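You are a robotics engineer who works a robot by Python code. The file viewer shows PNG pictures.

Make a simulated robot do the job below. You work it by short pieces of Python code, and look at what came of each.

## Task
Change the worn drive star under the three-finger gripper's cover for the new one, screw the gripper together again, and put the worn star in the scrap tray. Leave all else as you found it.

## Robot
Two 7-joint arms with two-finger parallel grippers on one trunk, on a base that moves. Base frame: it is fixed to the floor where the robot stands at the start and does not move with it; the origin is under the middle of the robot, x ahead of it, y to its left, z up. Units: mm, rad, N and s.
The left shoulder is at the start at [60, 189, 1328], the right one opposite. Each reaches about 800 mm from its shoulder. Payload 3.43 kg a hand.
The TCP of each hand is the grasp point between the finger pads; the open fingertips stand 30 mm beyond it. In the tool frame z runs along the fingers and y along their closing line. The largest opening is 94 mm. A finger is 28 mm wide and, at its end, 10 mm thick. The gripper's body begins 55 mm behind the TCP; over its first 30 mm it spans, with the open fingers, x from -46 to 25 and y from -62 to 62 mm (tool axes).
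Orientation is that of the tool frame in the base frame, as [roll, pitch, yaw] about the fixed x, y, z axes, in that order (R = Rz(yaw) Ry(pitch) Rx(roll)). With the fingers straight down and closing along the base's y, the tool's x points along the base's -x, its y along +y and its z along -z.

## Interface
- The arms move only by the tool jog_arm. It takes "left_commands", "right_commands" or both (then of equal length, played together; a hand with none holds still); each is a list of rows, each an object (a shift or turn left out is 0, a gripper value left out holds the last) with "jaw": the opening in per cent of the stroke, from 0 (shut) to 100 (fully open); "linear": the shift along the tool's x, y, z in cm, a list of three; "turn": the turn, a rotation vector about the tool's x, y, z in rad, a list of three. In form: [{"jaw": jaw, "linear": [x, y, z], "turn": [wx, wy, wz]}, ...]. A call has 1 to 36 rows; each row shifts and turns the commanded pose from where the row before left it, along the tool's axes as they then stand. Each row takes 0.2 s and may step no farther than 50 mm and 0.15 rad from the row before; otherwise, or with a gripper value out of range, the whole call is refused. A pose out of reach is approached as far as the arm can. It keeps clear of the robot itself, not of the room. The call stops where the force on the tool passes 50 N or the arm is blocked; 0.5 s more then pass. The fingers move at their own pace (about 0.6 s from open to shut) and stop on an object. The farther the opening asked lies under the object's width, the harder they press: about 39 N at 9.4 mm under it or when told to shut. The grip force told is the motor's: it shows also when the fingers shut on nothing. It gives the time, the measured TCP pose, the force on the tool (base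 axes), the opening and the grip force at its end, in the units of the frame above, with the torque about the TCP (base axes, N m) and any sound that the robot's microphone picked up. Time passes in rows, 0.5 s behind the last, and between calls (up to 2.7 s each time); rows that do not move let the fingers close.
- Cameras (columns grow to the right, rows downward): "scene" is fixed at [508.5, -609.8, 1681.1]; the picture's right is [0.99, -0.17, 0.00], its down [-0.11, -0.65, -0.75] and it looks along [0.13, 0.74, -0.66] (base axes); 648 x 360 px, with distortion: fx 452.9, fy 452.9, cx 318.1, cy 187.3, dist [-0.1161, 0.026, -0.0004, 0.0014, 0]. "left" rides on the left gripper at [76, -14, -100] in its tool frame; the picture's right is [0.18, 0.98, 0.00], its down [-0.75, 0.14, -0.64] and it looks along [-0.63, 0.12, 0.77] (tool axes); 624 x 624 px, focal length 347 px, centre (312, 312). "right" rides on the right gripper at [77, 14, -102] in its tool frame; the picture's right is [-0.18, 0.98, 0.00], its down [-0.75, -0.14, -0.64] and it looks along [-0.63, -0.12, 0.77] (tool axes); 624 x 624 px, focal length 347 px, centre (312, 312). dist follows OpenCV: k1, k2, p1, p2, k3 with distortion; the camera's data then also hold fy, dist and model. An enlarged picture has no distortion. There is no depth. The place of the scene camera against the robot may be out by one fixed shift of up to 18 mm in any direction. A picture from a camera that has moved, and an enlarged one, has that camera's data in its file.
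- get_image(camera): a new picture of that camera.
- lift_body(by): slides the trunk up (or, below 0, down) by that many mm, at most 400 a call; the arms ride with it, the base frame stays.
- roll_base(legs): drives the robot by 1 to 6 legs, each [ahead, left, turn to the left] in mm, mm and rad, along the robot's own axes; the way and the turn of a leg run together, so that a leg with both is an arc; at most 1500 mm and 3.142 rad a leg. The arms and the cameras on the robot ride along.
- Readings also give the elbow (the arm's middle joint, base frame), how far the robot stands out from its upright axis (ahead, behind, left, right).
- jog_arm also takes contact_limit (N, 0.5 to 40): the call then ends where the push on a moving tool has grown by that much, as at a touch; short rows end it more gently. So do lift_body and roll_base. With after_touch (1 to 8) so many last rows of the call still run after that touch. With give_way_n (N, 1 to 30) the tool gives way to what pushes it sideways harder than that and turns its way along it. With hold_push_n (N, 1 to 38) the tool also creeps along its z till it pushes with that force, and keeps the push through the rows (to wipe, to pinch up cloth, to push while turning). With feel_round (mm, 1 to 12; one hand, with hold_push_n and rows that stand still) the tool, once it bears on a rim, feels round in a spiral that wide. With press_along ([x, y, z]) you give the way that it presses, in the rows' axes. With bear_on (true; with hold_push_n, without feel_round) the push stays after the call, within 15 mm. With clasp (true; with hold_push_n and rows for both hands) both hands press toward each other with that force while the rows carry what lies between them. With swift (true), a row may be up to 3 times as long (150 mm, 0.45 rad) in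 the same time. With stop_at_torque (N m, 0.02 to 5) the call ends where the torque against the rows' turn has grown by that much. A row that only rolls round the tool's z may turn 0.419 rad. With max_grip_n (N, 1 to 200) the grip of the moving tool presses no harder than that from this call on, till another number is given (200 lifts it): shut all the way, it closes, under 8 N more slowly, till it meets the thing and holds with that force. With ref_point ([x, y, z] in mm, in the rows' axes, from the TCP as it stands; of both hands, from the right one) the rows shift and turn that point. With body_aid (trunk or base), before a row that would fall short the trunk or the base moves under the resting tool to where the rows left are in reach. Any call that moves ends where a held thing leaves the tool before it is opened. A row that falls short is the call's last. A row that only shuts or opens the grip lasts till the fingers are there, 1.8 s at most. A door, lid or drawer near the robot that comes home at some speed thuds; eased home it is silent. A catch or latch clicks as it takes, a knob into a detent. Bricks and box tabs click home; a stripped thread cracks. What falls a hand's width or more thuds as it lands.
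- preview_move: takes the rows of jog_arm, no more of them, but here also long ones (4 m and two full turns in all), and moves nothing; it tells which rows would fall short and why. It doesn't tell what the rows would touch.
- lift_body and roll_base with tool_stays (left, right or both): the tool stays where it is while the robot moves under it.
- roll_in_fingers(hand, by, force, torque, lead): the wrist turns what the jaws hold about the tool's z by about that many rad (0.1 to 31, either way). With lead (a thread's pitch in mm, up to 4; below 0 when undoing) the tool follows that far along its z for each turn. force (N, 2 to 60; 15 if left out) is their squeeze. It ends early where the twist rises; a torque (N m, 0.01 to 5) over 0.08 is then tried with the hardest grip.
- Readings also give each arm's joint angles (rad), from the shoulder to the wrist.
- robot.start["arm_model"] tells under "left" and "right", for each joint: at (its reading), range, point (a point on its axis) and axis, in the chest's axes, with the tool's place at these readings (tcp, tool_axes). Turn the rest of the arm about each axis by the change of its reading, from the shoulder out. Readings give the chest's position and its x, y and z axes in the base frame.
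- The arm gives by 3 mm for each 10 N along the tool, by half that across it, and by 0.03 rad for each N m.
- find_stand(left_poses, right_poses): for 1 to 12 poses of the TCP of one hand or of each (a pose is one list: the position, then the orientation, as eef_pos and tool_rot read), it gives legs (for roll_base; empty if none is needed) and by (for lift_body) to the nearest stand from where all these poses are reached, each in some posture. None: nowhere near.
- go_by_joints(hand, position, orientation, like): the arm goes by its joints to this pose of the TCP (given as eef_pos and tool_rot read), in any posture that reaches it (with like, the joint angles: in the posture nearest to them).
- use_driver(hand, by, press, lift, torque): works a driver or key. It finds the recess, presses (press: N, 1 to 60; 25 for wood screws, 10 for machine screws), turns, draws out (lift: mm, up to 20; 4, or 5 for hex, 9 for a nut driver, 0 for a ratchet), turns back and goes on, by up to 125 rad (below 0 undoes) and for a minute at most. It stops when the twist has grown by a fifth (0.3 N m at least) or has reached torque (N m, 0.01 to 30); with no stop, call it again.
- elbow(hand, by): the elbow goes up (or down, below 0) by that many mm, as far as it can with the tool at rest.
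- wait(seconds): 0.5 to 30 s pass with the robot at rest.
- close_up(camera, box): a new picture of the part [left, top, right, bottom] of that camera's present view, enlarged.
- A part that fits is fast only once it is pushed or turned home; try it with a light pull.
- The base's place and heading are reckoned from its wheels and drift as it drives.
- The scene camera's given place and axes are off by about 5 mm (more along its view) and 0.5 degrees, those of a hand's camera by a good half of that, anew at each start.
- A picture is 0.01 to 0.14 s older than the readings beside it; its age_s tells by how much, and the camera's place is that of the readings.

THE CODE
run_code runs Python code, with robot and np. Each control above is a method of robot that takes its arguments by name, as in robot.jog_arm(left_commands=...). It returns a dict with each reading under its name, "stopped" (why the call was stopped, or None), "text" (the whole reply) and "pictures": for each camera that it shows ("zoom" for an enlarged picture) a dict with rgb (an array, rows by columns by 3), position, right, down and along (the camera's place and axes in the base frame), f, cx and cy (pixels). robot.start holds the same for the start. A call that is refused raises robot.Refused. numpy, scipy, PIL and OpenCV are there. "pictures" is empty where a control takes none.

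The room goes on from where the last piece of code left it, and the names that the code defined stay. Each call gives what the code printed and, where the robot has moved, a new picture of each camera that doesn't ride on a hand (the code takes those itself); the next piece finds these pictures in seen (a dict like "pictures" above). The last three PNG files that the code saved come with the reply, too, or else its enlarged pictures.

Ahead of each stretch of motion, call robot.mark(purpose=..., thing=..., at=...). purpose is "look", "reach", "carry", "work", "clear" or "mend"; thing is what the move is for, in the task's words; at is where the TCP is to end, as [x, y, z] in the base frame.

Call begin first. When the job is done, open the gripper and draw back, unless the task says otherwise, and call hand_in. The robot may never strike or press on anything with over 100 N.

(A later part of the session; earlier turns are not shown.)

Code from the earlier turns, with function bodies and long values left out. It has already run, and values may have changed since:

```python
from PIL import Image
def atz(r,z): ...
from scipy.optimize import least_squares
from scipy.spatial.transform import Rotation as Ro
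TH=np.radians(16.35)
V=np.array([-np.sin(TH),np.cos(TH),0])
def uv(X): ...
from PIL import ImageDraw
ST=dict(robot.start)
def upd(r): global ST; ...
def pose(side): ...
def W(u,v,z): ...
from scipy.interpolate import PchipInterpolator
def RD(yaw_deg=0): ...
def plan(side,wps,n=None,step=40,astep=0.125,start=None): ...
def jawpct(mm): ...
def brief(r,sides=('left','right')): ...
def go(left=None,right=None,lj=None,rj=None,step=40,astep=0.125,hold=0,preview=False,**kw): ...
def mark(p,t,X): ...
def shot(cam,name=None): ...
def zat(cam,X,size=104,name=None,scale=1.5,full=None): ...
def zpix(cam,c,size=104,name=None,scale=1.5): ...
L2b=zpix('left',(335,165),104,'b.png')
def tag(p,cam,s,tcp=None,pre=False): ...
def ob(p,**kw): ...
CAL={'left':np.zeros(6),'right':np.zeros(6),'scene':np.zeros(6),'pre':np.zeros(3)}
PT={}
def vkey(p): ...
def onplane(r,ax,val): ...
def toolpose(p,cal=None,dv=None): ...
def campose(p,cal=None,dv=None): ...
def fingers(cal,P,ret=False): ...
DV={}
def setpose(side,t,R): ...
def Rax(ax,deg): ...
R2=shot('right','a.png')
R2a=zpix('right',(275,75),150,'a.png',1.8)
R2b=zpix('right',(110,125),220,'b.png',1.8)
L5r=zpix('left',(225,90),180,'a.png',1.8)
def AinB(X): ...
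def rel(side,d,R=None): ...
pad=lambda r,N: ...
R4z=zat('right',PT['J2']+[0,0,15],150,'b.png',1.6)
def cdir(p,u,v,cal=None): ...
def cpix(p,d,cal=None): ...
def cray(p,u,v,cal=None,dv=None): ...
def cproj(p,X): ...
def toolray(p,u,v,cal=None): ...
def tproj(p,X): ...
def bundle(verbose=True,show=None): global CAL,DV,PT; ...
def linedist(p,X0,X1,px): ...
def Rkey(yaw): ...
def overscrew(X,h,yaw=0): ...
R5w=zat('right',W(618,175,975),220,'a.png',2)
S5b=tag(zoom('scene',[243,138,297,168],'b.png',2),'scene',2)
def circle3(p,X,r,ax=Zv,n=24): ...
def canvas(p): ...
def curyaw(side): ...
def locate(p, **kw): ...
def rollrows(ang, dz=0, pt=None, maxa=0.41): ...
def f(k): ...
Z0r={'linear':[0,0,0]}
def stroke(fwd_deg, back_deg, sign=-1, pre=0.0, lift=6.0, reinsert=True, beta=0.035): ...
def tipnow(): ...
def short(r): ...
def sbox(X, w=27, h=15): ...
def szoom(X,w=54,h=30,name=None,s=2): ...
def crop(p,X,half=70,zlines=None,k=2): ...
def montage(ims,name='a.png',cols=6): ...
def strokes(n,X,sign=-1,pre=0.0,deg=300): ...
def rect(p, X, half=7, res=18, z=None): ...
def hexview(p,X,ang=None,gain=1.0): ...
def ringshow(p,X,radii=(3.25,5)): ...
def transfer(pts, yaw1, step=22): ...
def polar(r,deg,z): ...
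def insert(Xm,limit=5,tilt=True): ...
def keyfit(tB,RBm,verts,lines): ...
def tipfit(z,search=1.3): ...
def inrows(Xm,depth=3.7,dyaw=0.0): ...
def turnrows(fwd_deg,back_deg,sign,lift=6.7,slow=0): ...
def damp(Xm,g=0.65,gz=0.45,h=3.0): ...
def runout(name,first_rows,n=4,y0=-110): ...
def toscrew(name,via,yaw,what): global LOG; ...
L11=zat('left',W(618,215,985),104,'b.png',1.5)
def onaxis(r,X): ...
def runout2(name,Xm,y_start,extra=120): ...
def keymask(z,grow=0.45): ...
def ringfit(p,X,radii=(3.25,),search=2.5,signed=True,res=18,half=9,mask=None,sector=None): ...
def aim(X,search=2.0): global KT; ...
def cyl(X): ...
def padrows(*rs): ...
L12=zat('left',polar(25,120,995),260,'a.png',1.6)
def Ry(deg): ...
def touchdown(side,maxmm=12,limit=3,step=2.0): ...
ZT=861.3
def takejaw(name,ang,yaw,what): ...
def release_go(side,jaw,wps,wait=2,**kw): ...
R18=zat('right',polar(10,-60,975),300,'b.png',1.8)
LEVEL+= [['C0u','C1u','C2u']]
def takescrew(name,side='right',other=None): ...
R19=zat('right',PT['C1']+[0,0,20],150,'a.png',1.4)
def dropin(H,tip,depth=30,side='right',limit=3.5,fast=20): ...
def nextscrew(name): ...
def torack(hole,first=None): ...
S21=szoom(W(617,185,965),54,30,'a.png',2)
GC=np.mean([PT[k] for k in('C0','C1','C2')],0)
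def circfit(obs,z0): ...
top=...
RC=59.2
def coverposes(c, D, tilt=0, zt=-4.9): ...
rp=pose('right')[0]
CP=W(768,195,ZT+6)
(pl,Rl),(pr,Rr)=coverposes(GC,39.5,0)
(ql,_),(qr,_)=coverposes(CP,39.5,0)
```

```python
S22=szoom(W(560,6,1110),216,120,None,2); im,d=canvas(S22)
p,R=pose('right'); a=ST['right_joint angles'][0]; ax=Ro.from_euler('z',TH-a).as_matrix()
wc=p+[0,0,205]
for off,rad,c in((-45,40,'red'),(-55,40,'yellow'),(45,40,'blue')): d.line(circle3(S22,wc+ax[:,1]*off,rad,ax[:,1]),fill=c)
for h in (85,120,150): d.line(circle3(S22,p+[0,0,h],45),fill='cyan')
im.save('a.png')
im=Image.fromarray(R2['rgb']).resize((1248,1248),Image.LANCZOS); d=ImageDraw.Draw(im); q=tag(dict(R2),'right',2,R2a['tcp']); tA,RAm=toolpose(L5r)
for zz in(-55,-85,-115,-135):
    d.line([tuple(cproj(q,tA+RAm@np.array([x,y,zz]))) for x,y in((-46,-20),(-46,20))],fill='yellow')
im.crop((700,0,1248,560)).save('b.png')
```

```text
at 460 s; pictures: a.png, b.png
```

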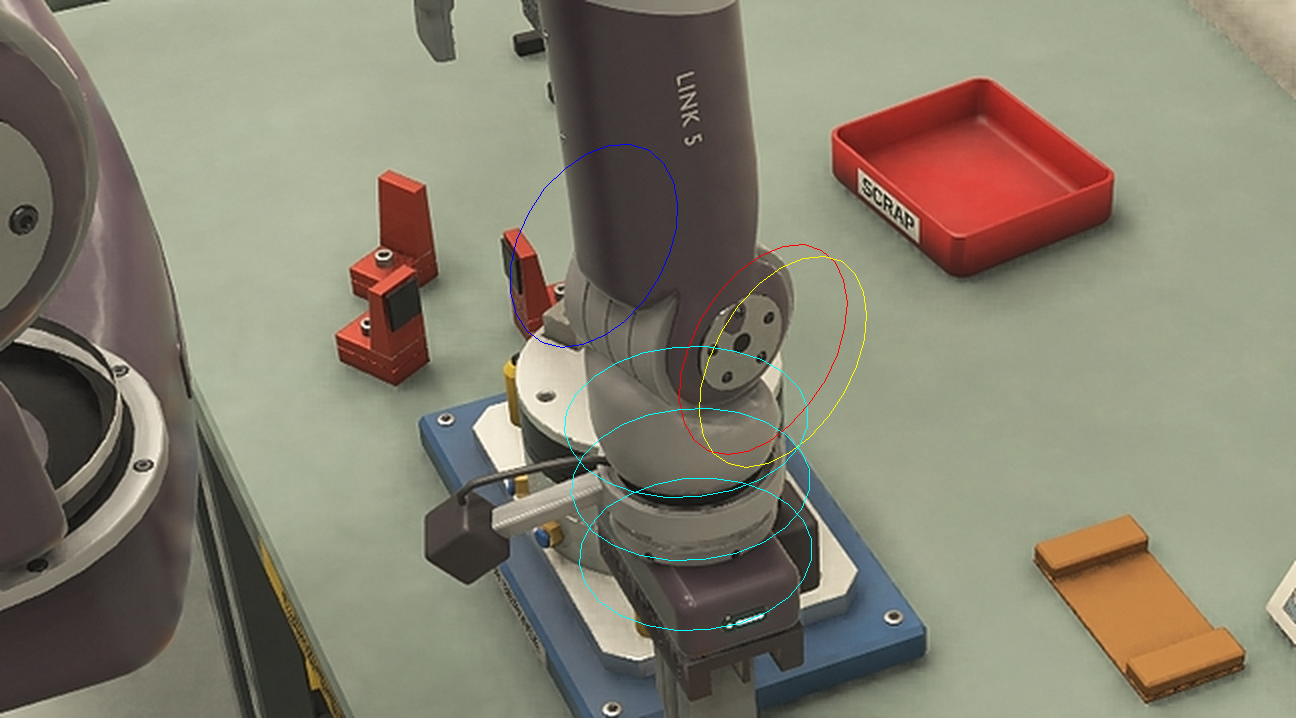

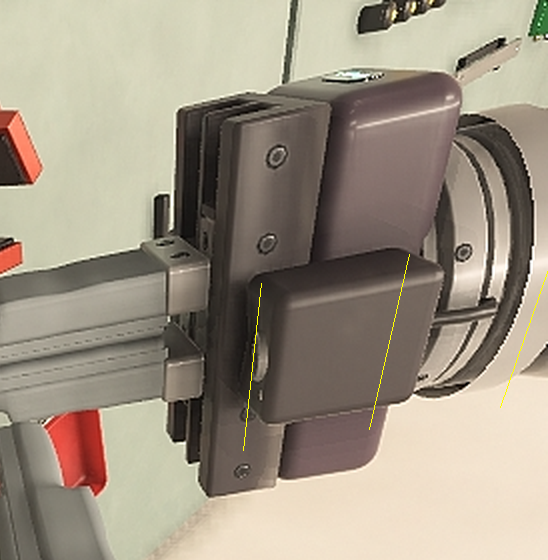

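```python
PT['H0']=PT['C0']*[1,1,0]+[0,0,967.05]; PT['H2']=PT['C2']*[1,1,0]+[0,0,967.05]
(pl,Rl),(pr,Rr)=coverposes(GC,42,1,zt=12)
rp=pose('right')[0]
rrows=[{'jaw':jawpct(22)}]+plan('right',[(rp+[0,0,32],None),(W(590,60,1020),RD(40)),(pr+[0,0,6]-V*14,RD(85)),(pr,Rr)],step=30)
rrows[4]['jaw']=100
lrows=[{'jaw':100}]+plan('left',[(pl+[0,0,14]+V*30,Rl),(pl,Rl)],n=len(rrows)-1)
mark('reach','cover',pr)
r=upd(robot.jog_arm(left_commands=lrows,right_commands=rrows)); brief(r)
L21=zpix('left',(312,190),380,'a.png',2); R21=zpix('right',(312,190),380,'b.png',2)
```

```text
left uvz [ 616.71  241.46 1009.2 ] z-axis [0.002, -0.011, -1.0] yaw -89.78 open 94.1 grip 0.1 F [-0.43 -0.4   0.1 ] T [-0.058, 0.017, -0.01]
right uvz [ 618.5  128.9 1008.1] z-axis [0.005, 0.009, -1.0] yaw 89.74 open 93.8 grip 0.2 F [-0.62  0.39  0.8 ] T [0.006, 0.019, 0.0]
t 464.2 stopped None ["left joints allow a turn about the tool's z of: [1.396, -6.283]", "right joints allow a turn about the tool's z of: [3.84, -1.92]"]
at 464 s; pictures: scene, a.png, b.png
```

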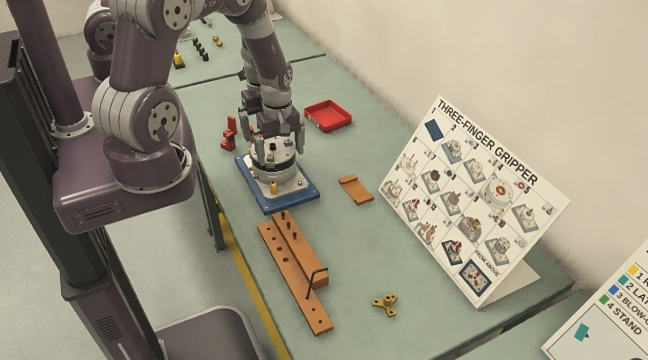

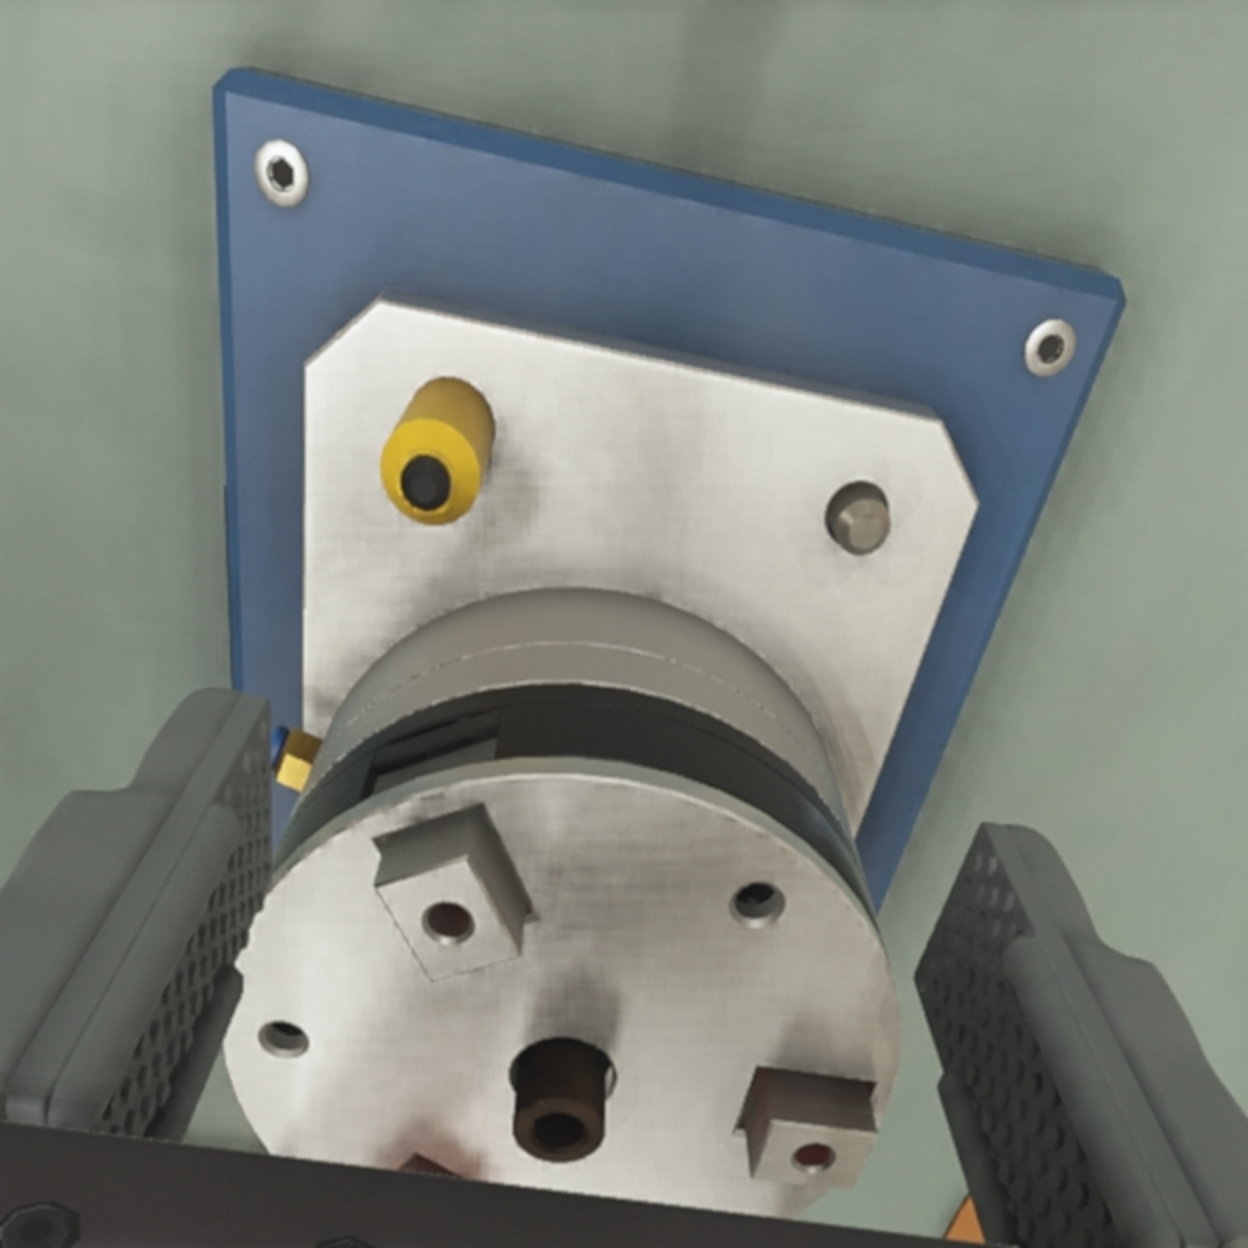

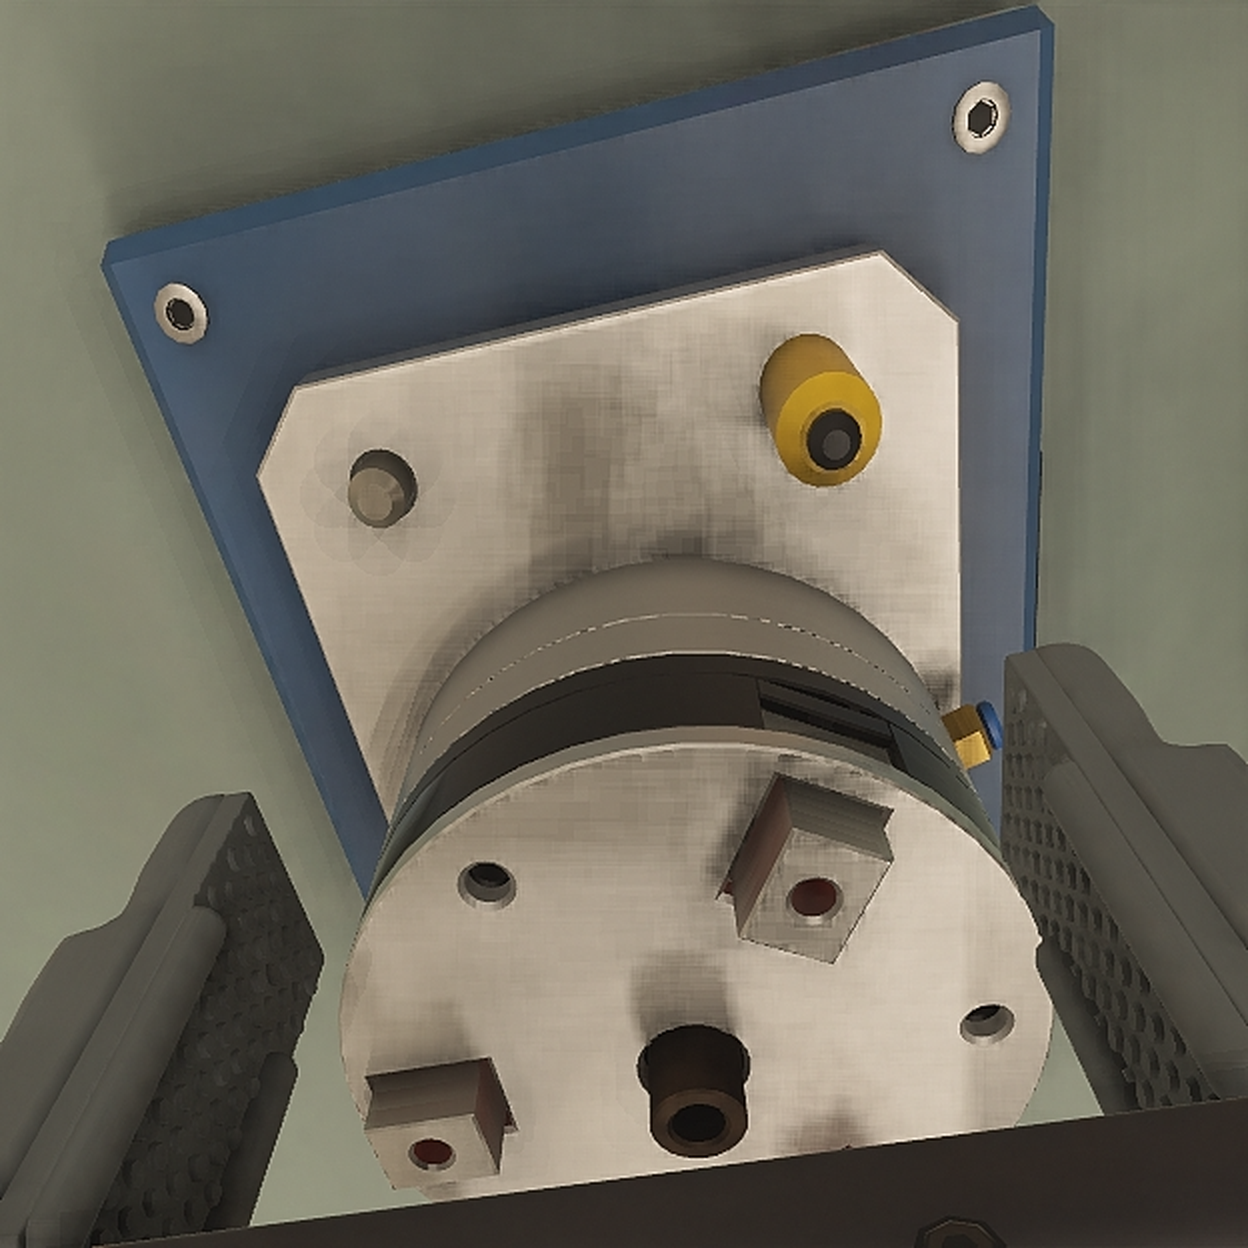

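```python
ob(L21,Bnl=(282,173),Bfl=(1049,348),P1=(448,922),H2=(757,905),H0=(283,1039),hub=(559,1130),P0=(813,1158),GL=(862,527))
ob(R21,Bfr=(181,314),Bnr=(981,118),H1=(487,885),P2=(813,900),H0=(986,1023),hub=(698,1123),P0=(432,1154),YR=(836,443),GR=(373,496))
ob(S21,H0=(232,470)); ob(R2b,YR=(940,331),GR=(1037,796)); ob(R18,GR=(109,657)); ob(R19,GR=(161,238)); ob(L2b,GL=(839,704)); ob(L12,GL=(898,257)); ob(R4z,YR=(107,179),GR=(299,682))
LEVEL+=[['H0','H1','H2'],['P0','P1','P2']]
bundle(show=['H0','H1','H2','hub','P0','P1','P2','GL','GR','YR'])
GC=np.mean([PT[k] for k in('H0','H1','H2')],0); print('cover',uv(GC),[cyl(PT[k]) for k in('P0','P1','P2','H0','H1','H2')], 'fingers',fingers(CAL,PT,True)[0])
for p in (L21,R21):
    t,R=toolpose(p); print(p['cam'],uv(t),np.round(uv(R[:,2]),3),[cyl(t+R@[-14.2,s*47,30]) for s in(-1,1)])
    im,d=canvas(p); d.line(circle3(p,GC,58.5,n=90),fill='cyan'); d.line(circle3(p,GC-[0,0,6],RC,n=90),fill='yellow'); im.crop((200,620,1100,1250)).save('a.png' if p is L21 else 'b.png')
```

```text
cost 134.6 n 291 fl [-0.03  0.09  0.18]
left [ -0.45   0.33 -10.17] [0.83 4.15 1.12]
right [-0.53  2.88  0.58] [ 1.48 -2.3   3.33]
scene [-10.97  -4.5   13.02] [-6.56 -1.71  4.53]
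big [('C0', 'scene', [-0.37, 0.31]), ('J2', 'scene', [-0.34, 0.13]), ('hub', 'left', [0.03, -0.43]), ('Bfr', 'left', [-0.44, -0.11]), ('Bfl', 'left', [-0.14, 0.45]), ('hi3', 'left', [0.44, 0.14]), ('s2', 'left', [-0.63, -0.23]), ('C1u', 'left', [-0.14, 0.39]), ('C2u', 'left', [0.09, 0.41]), ('Bfl', 'left', [0.37, -0.49]), ('C2u', 'right', [-0.49, 0.15]), ('GL', 'left', [0.46, 0.2])]
dv [('l', 1.63, 0.6), ('r', 0.23, 0.6), ('r', 0.37, 0.7), ('r', 0.32, 0.3), ('r', 0.79, 0.5), ('r', 1.24, 1.5), ('r', 0.51, 0.5), ('r', 0.62, 1.4), ('r', 0.39, 0.4), ('r', 0.44, 0.7), ('r', 0.8, 0.3), ('r', 0.79, 1.4), ('r', 0.76, 1.1), ('r', 0.46, 0.6)]
H0 [568.26 185.47 967.24]; H1 [641.85 143.41 967.16]; H2 [641.8  228.18 967.05]; hub [617.18 185.86 980.92]; P0 [662.16 185.73 979.43]; P1 [594.77 224.55 979.43]; P2 [594.83 146.9  979.41]; GL [657.33 268.33 900.88]; GR [658.1  103.51 899.36]; YR [581.49 102.67 928.83]; 
cover [617.3  185.69 967.15] [(44.9, 0.1, 979.4), (44.9, 120.1, 979.4), (44.8, -120.1, 979.4), (49.0, -179.8, 967.2), (48.9, -59.9, 967.2), (49.0, 60.0, 967.0)] fingers [14.57  0.76 28.61]
left [ 617.22  241.28 1008.98] [ 0.   -0.01 -1.  ] [(62.3, 138.9, 979.1), (62.5, 41.2, 979.2)]
right [ 617.14  130.03 1009.02] [ 0.    0.01 -1.  ] [(62.6, -41.3, 979.3), (62.3, -139.0, 979.0)]
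at 464 s; pictures: a.png, b.png
```

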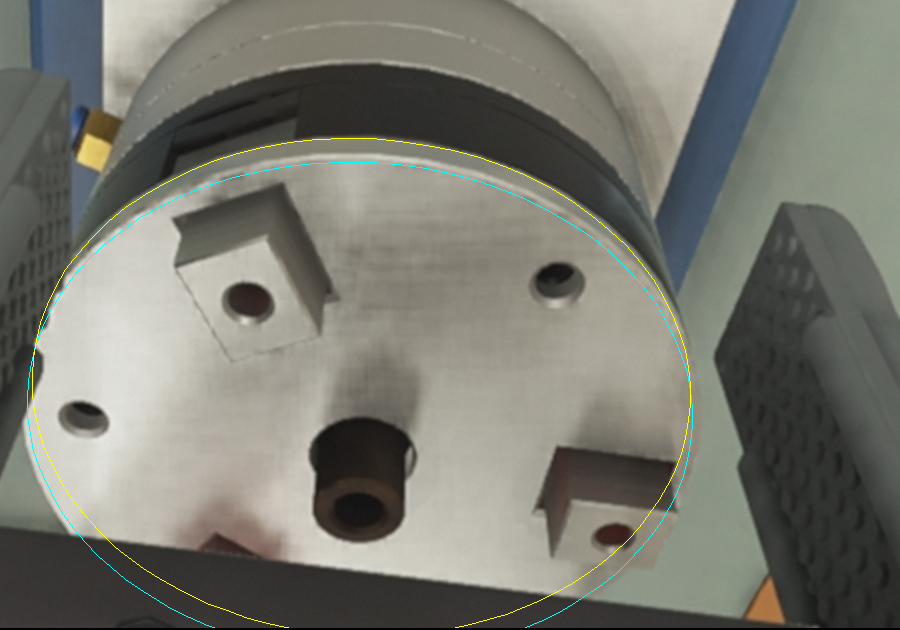

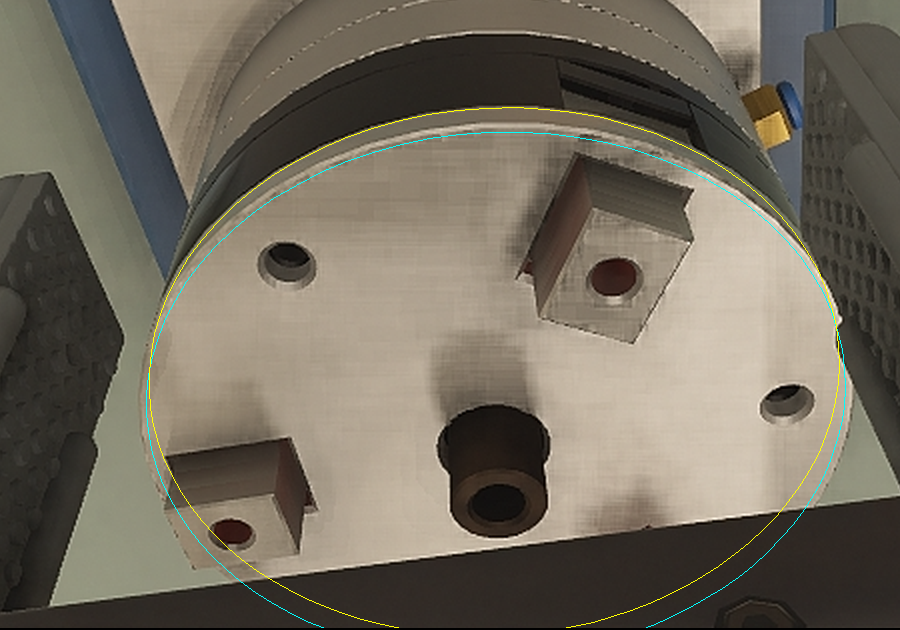

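```python
RC=60.
setpose('left',*toolpose(L21)); setpose('right',*toolpose(R21))
(pl,Rl),(pr,Rr)=coverposes(GC,40.7,1,zt=-4.5)
go(left=[(pl,Rl)],right=[(pr,Rr)],step=7,contact_limit=5)
def autoloc(cam,names,size=380,c=(312,190),show=None):
    # locate a view by ring fits on known round features
    RAD={'H':4.25,'P':4.0,'B':5.0,'hi':4.25,'e':4.25,'hub':4.75,'C':3.25,'J':3.25}
    full=shot(cam); q=tag(dict(full),cam,1,pose(cam)); px={}; zs={}; ims=[]
    for k in names:
        z=zat(cam,PT[k],80,full=full); rr=RAD[k if k in RAD else (k[:2] if k[:2] in RAD else k[0])]
        X,sc=ringfit(z,PT[k],radii=(rr,),signed=False,search=2.2); zs[k]=(z,cproj(z,X)); ims.append(ringshow(z,X,(rr,)))
    def f(dv):
        o,Rc=campose(z,CAL,dv); out=[]
        for k,(p,c_) in zs.items():
            d=Rc.T@(PT[k]-o); out+=list((cpix(p,d)-c_)/p['s']/(0.15*p['f']/d[2]))
        return np.r_[out,dv[:3]/0.55,dv[3:]/0.0012]
    s=least_squares(f,np.zeros(6),loss='soft_l1',f_scale=1.5); DV[vkey(z)]=s.x
    print(cam,'autoloc dv',uv(s.x[:3]),'res',np.round(np.linalg.norm(s.fun[:-6].reshape(-1,2),axis=1)*0.15,2))
    if show: montage(ims,show,cols=7)
    t,R=toolpose(z); setpose(cam,t,R); return t,R
for cam,names,fn in(('left',['H2','H0','P1','P0','Bnl','Bfl'],'a.png'),('right',['H1','H0','P2','P0','Bnr','Bfr'],'b.png')):
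    t,R=autoloc(cam,names,show=fn); print('   tips',[cyl(t+R@[-14.2,s*47,30]) for s in(-1,1)])
S23=szoom(W(617,170,965),54,30,'c.png',2)
```

```text
left uvz [618.64 240.58 992.3 ] z-axis [-0.003, -0.02, -1.0] yaw -90.35 open 94.1 grip 0.1 F [ 1.08 -0.21 -0.3 ] T [0.004, -0.022, -0.03]
right uvz [618.85 128.69 993.3 ] z-axis [-0.003, 0.021, -1.0] yaw 90.14 open 93.8 grip 0.1 F [ 0.51 -0.04  0.9 ] T [0.012, 0.007, 0.01]
t 465.6 stopped None ["left joints allow a turn about the tool's z of: [1.396, -6.283]", "right joints allow a turn about the tool's z of: [4.014, -1.92]"]
left autoloc dv [-0.74  0.09 -0.4 ] res [0.22 0.28 0.12 0.29 0.61 0.51]
   tips [(62.2, 139.2, 962.4), (61.7, 40.6, 962.1)]
right autoloc dv [-0.73  0.06 -0.17] res [0.52 0.03 0.13 1.43 0.4  0.73]
   tips [(62.7, -41.4, 962.7), (62.9, -138.3, 963.1)]
at 466 s; pictures: scene, a.png, b.png, c.png
```

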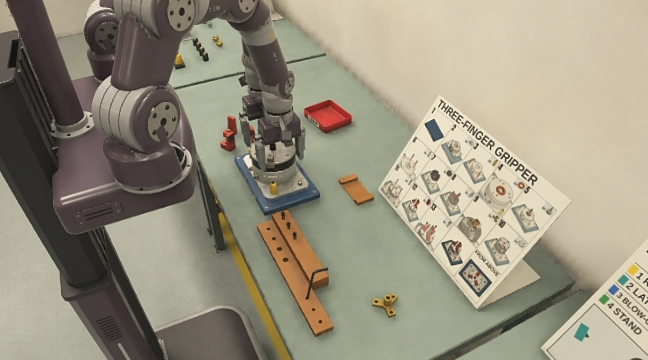

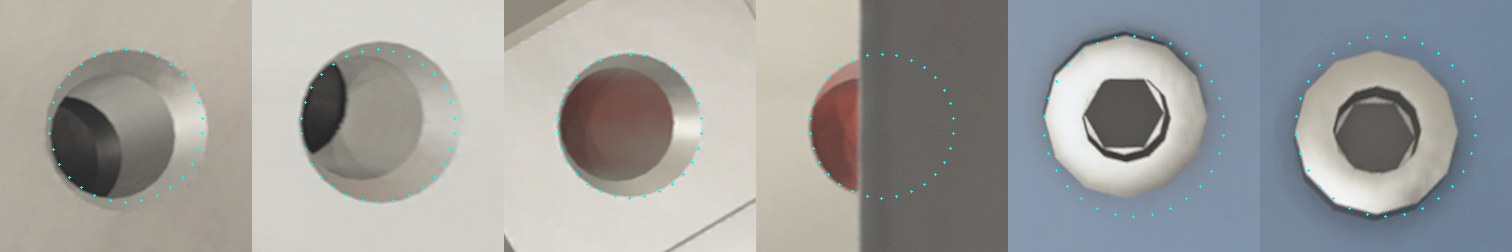

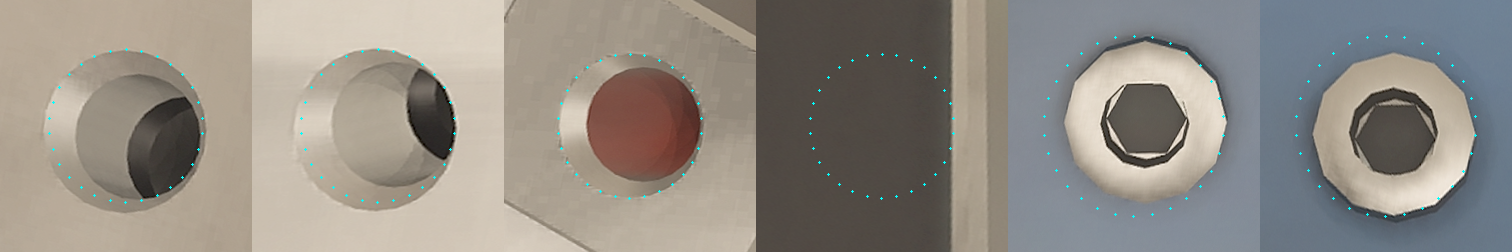

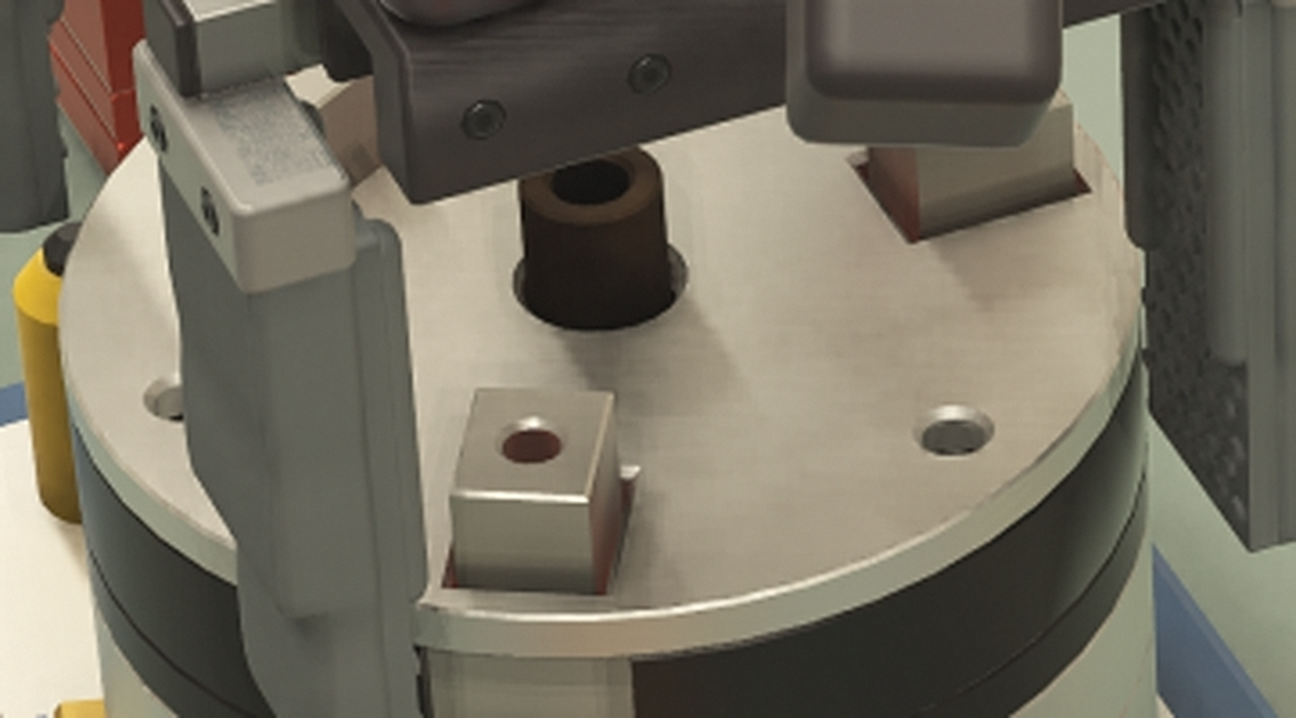

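```python
RAD={'H':(4.5,),'P':(4.0,),'B':(4.45,2.35),'hi':(4.25,),'e':(4.25,),'hub':(4.75,),'C':(3.25,),'J':(3.25,)}
def autoloc(cam,names,show=None,search=2.2):
    full=shot(cam); zs={}; ims=[]
    DV.pop(vkey({**full,'cam':cam}),None)
    for k in names:
        z=zat(cam,PT[k],80,full=full); rr=RAD[k if k in RAD else (k[:2] if k[:2] in RAD else k[0])]
        X,sc=ringfit(z,PT[k],radii=rr,signed=False,search=search); zs[k]=(z,cproj(z,X)); ims.append(ringshow(z,X,rr))
    def f(dv):
        o,Rc=campose(z,CAL,dv); out=[]
        for k,(p,c_) in zs.items():
            d=Rc.T@(PT[k]-o); out+=list((cpix(p,d)-c_)/p['s']/(0.15*p['f']/d[2]))
        return np.r_[out,dv[:3]/0.55,dv[3:]/0.0012]
    s=least_squares(f,np.zeros(6),loss='soft_l1',f_scale=1.5); DV[vkey(z)]=s.x
    print(cam,'autoloc dv',uv(s.x[:3]),'res',np.round(np.linalg.norm(s.fun[:-6].reshape(-1,2),axis=1)*0.15,2))
    if show: montage(ims,show,cols=7)
    t,R=toolpose(z); setpose(cam,t,R); return t,R
for cam,names,fn in(('left',['H2','H0','P1','Bnl','Bfl'],'a.png'),('right',['H1','H0','P2','Bnr','Bfr'],'b.png')):
    t,R=autoloc(cam,names,show=fn); print('   tips',[cyl(t+R@[-14.2,s*47,30]) for s in(-1,1)])
print('scene finger corner z',[uv(onplane(cray(S23,1152,411),0,0))[0]*0 or None][:0], cproj(S23,pose('right')[0]+pose('right')[1]@[-14.2,-47.5,29.5]),cproj(S23,pose('right')[0]+pose('right')[1]@[14.2,-47.5,29.5]))
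```

```text
left autoloc dv [-0.08 -0.16 -0.4 ] res [0.11 0.12 0.05 0.09 0.06]
   tips [(62.1, 139.3, 962.2), (61.7, 40.5, 962.0)]
right autoloc dv [ 0.02  0.34 -0.53] res [0.04 0.01 0.05 0.11 0.11]
   tips [(62.4, -41.1, 962.0), (62.5, -138.6, 962.4)]
scene finger corner z [] [1141.83  403.59] [1248.05  552.48]
at 466 s; pictures: a.png, b.png
```

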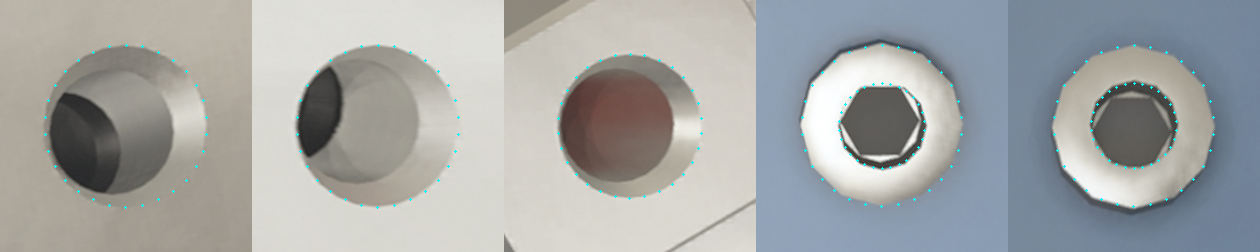

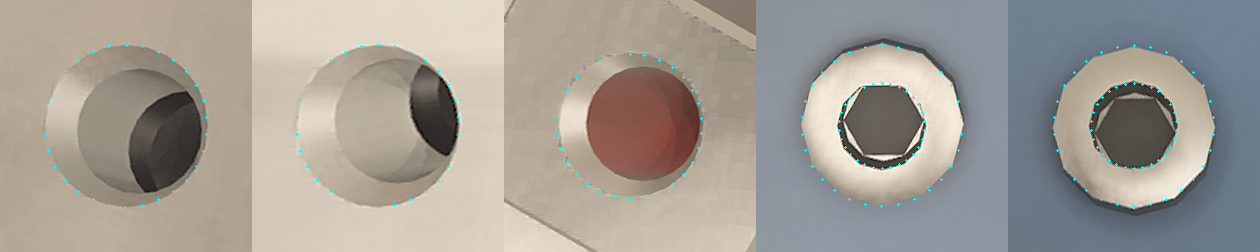

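```python
rows=[{'linear':[0,0,-0.03],'jaw':0}]+[Z0r]*6
mark('carry','cover',pose('right')[0]+[0,0,30])
r=upd(robot.jog_arm(left_commands=rows,right_commands=rows,max_grip_n=10)); brief(r)
S24=szoom(W(617,170,965),54,30,'c.png',2)
```

```text
left uvz [617.26 243.69 993.8 ] z-axis [-0.001, -0.015, -1.0] yaw -90.12 open 80.6 grip 8.8 F [ 1.39 10.43  1.7 ] T [0.341, 0.025, 0.06]
right uvz [615.85 128.74 992.  ] z-axis [-0.007, 0.014, -1.0] yaw 89.8 open 81.3 grip 6.5 F [-0.01 -8.54  1.3 ] T [-0.227, -0.027, -0.07]
t 467.7 stopped None ['left_mean force: [-1.47, 9.67, 0.99]', 'right_mean force: [2.31, -7.77, 0.91]', "left joints allow a turn about the tool's z of: [1.396, -6.283]", "right joints allow a turn about the tool's z of: [4.014, -1.92]"]
at 468 s; pictures: scene, c.png
```

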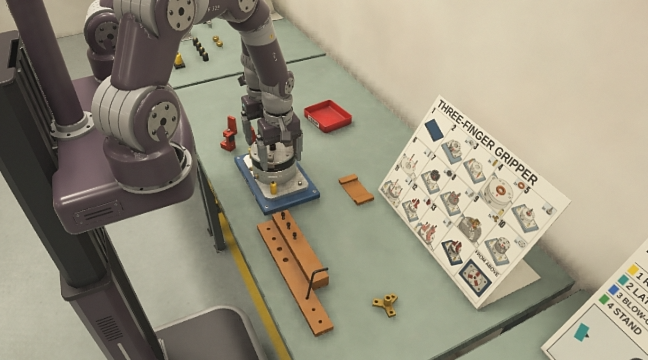

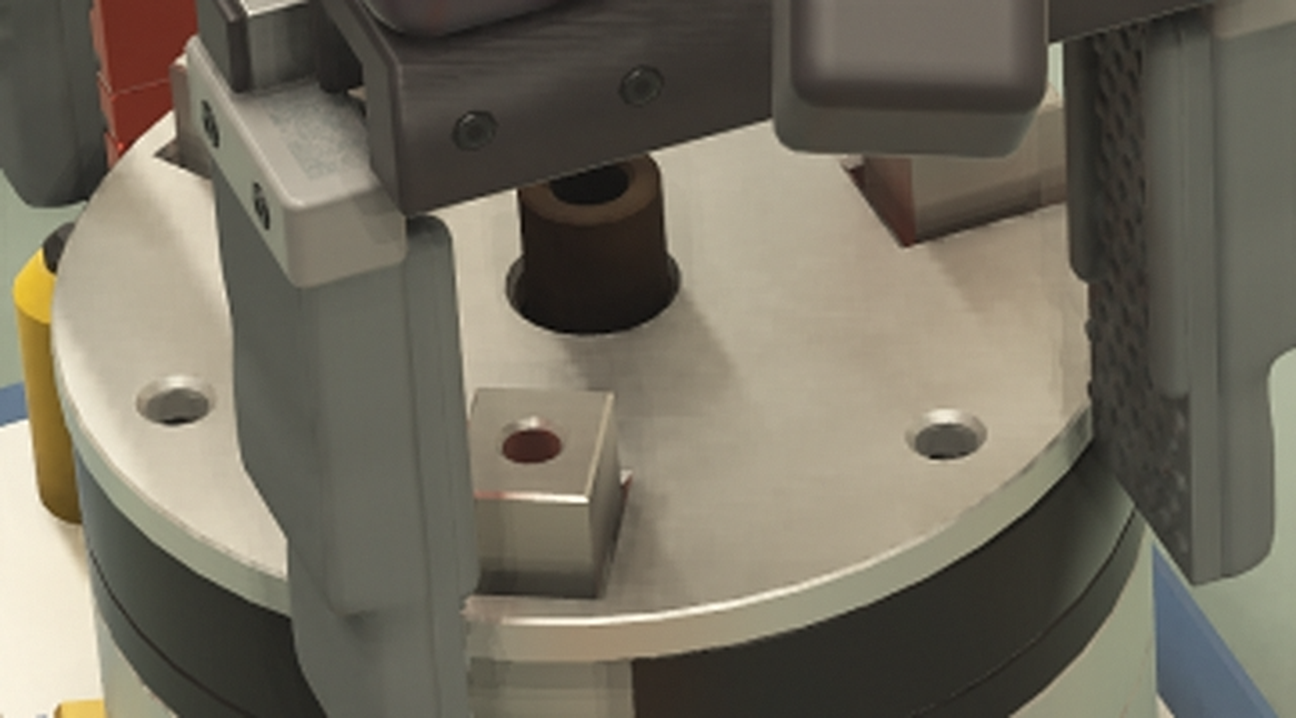

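```python
def both(d,n,**kw):
    c={}
    for s in('left','right'):
        R=pose(s)[1]; c[s+'_commands']=[{'linear':[float(x) for x in R.T@np.array(d)/10/n]}]*n+[Z0r]*kw.get('_z',0)
    kw.pop('_z',None); r=upd(robot.jog_arm(**c,**kw)); brief(r); return r
COV0=(pose('left'),pose('right'))
both([0,0,6],3,_z=3,contact_limit=8)
S25=szoom(W(617,170,965),54,30,'c.png',2)
```

```text
left uvz [616.94 244.   998.4 ] z-axis [-0.001, -0.015, -1.0] yaw -90.07 open 80.5 grip 7.8 F [ 1.82 10.1  -0.3 ] T [0.268, -0.047, 0.11]
right uvz [617.52 127.   997.9 ] z-axis [-0.007, 0.013, -1.0] yaw 89.74 open 81.3 grip 6.1 F [ 0.72 -8.55 -2.1 ] T [-0.302, -0.036, -0.04]
t 469.1 stopped None ['left_mean force: [-1.65, 9.9, -0.87]', 'right_mean force: [2.49, -8.55, -0.68]', "left joints allow a turn about the tool's z of: [1.396, -6.283]", "right joints allow a turn about the tool's z of: [4.014, -1.92]"]
at 469 s; pictures: scene, c.png
```

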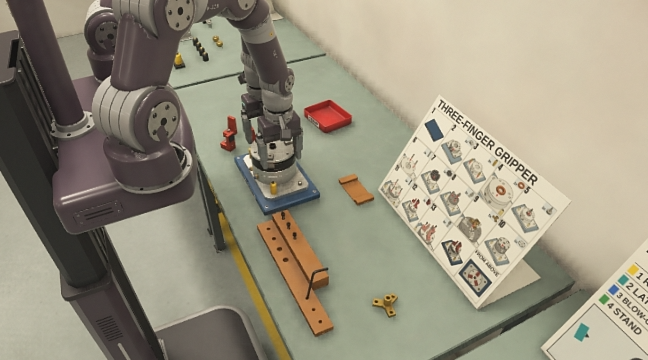

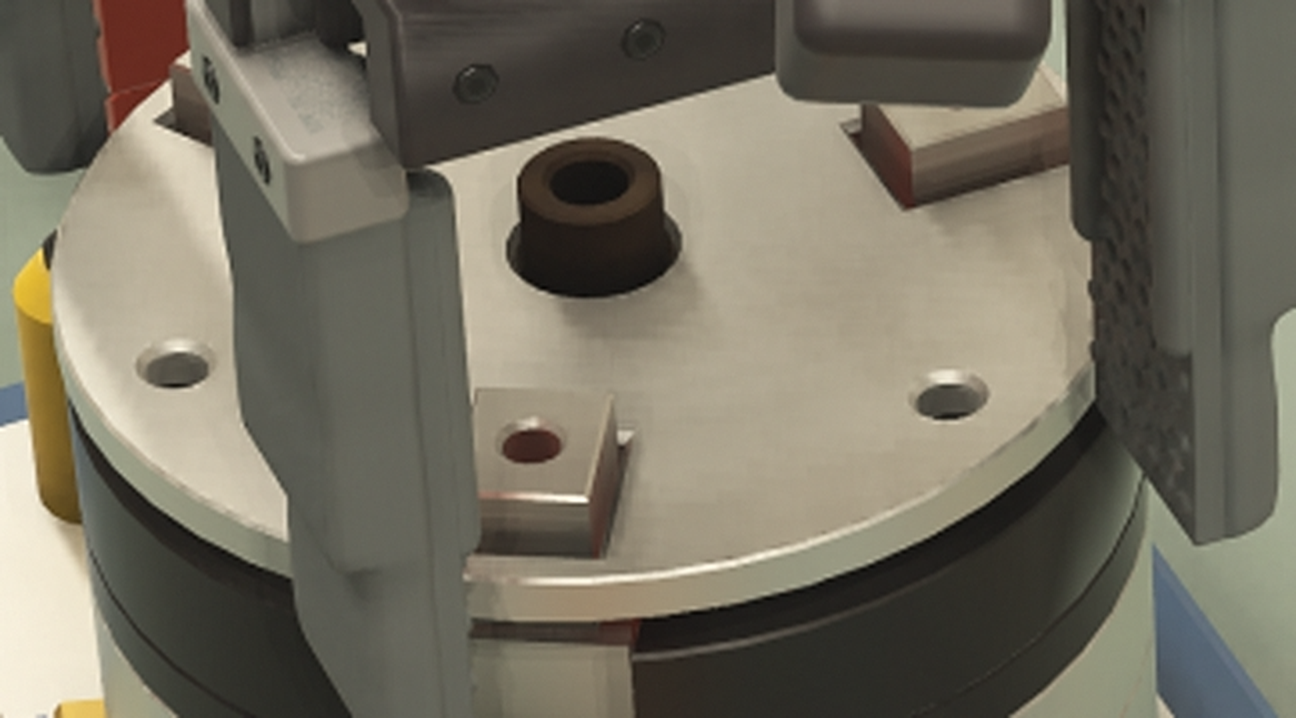

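```python
def bothpath(pts,step=14,z=0,**kw):
    # same offsets (base frame, from now) for both hands, in the unloaded tool axes
    P=np.array([np.zeros(3)]+[np.array(p,float) for p in pts]); s=np.r_[0,np.cumsum(np.linalg.norm(np.diff(P,axis=0),axis=1))]
    Pl=np.array([uv(p) for p in P]); f=PchipInterpolator(s,Pl) if len(P)>2 else (lambda x:Pl[1]*x/s[-1])
    N=int(np.ceil(s[-1]/step))+1; w=np.ones(N)
    if N>=4: w[0]=w[-1]=0.4; w[1]=w[-2]=0.8
    t=np.r_[0,np.minimum(np.cumsum(w)/w.sum()*s[-1],s[-1])]; D=np.diff([W(*f(x)) for x in t],axis=0)
    c={sd+'_commands':[{'linear':[float(x) for x in R.T@d/10]} for d in D]+[Z0r]*z for sd,R in(('left',Rl),('right',Rr))}
    r=upd(robot.jog_arm(**c,**kw)); brief(r); return r
bothpath([[0,0,24]],step=5,z=2,contact_limit=8)
S26=szoom(W(617,170,975),54,30,'c.png',2)
```

```text
left uvz [ 616.3   243.97 1022.1 ] z-axis [-0.004, -0.02, -1.0] yaw -89.84 open 78.9 grip 8.0 F [ 0.48  9.45 -0.3 ] T [0.314, -0.03, 0.07]
right uvz [ 617.54  126.68 1022.7 ] z-axis [-0.007, 0.009, -1.0] yaw 89.97 open 79.7 grip 6.9 F [ -0.88 -10.47  -0.9 ] T [-0.282, 0.104, 0.05]
t 471.0 stopped None ['left_mean force: [-2.02, 9.33, -0.7]', 'right_mean force: [1.54, -9.37, -1.0]', "left joints allow a turn about the tool's z of: [1.396, -5.585]", "right joints allow a turn about the tool's z of: [4.014, -1.92]"]
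at 471 s; pictures: scene, c.png
```

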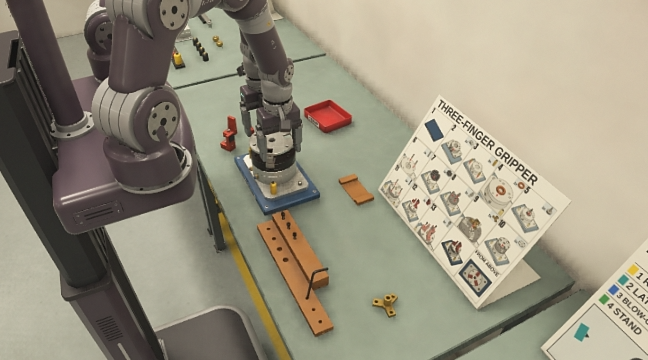

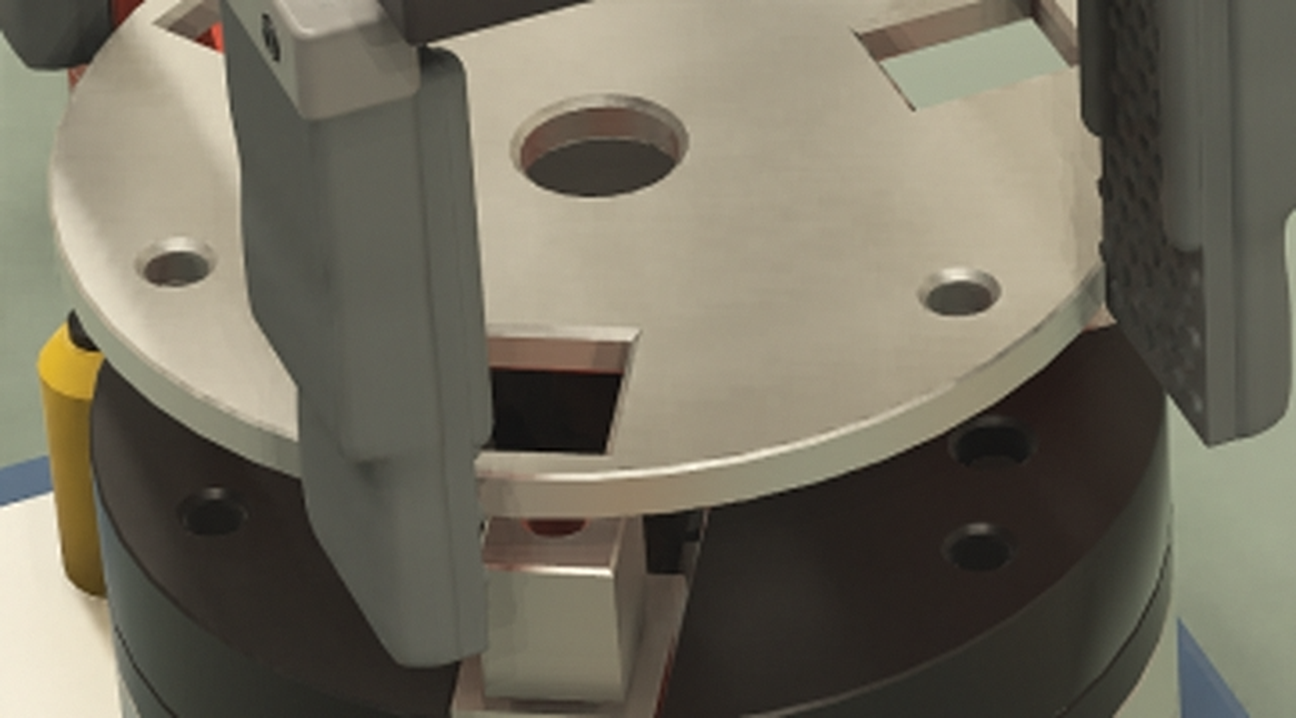

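```python
mark('carry','cover',W(768,136,892))
bothpath([W(60,4,1),W(124,8,0),W(147,9,-28),W(151,9,-70),W(151,9,-124)],step=16,z=2)
L27=zpix('left',(312,220),380,'a.png',1.6); R27=zpix('right',(312,220),380,'b.png',1.6); S27=szoom(W(768,180,872),54,30,'c.png',2)
```

```text
left uvz [768.4  253.02 898.1 ] z-axis [-0.006, -0.01, -1.0] yaw -90.07 open 78.4 grip 6.2 F [-0.3  13.53 -1.  ] T [0.437, 0.07, 0.0]
right uvz [766.73 133.67 897.9 ] z-axis [-0.004, 0.012, -1.0] yaw 89.68 open 78.2 grip 6.1 F [  0.99 -13.32  -0.6 ] T [-0.349, -0.054, -0.07]
t 475.1 stopped None ['left_mean force: [-3.99, 12.44, -1.43]', 'right_mean force: [4.53, -12.16, -0.21]', "left joints allow a turn about the tool's z of: [1.396, -4.538]", "right joints allow a turn about the tool's z of: [4.014, -1.745]"]
at 475 s; pictures: scene, a.png, b.png, c.png
```

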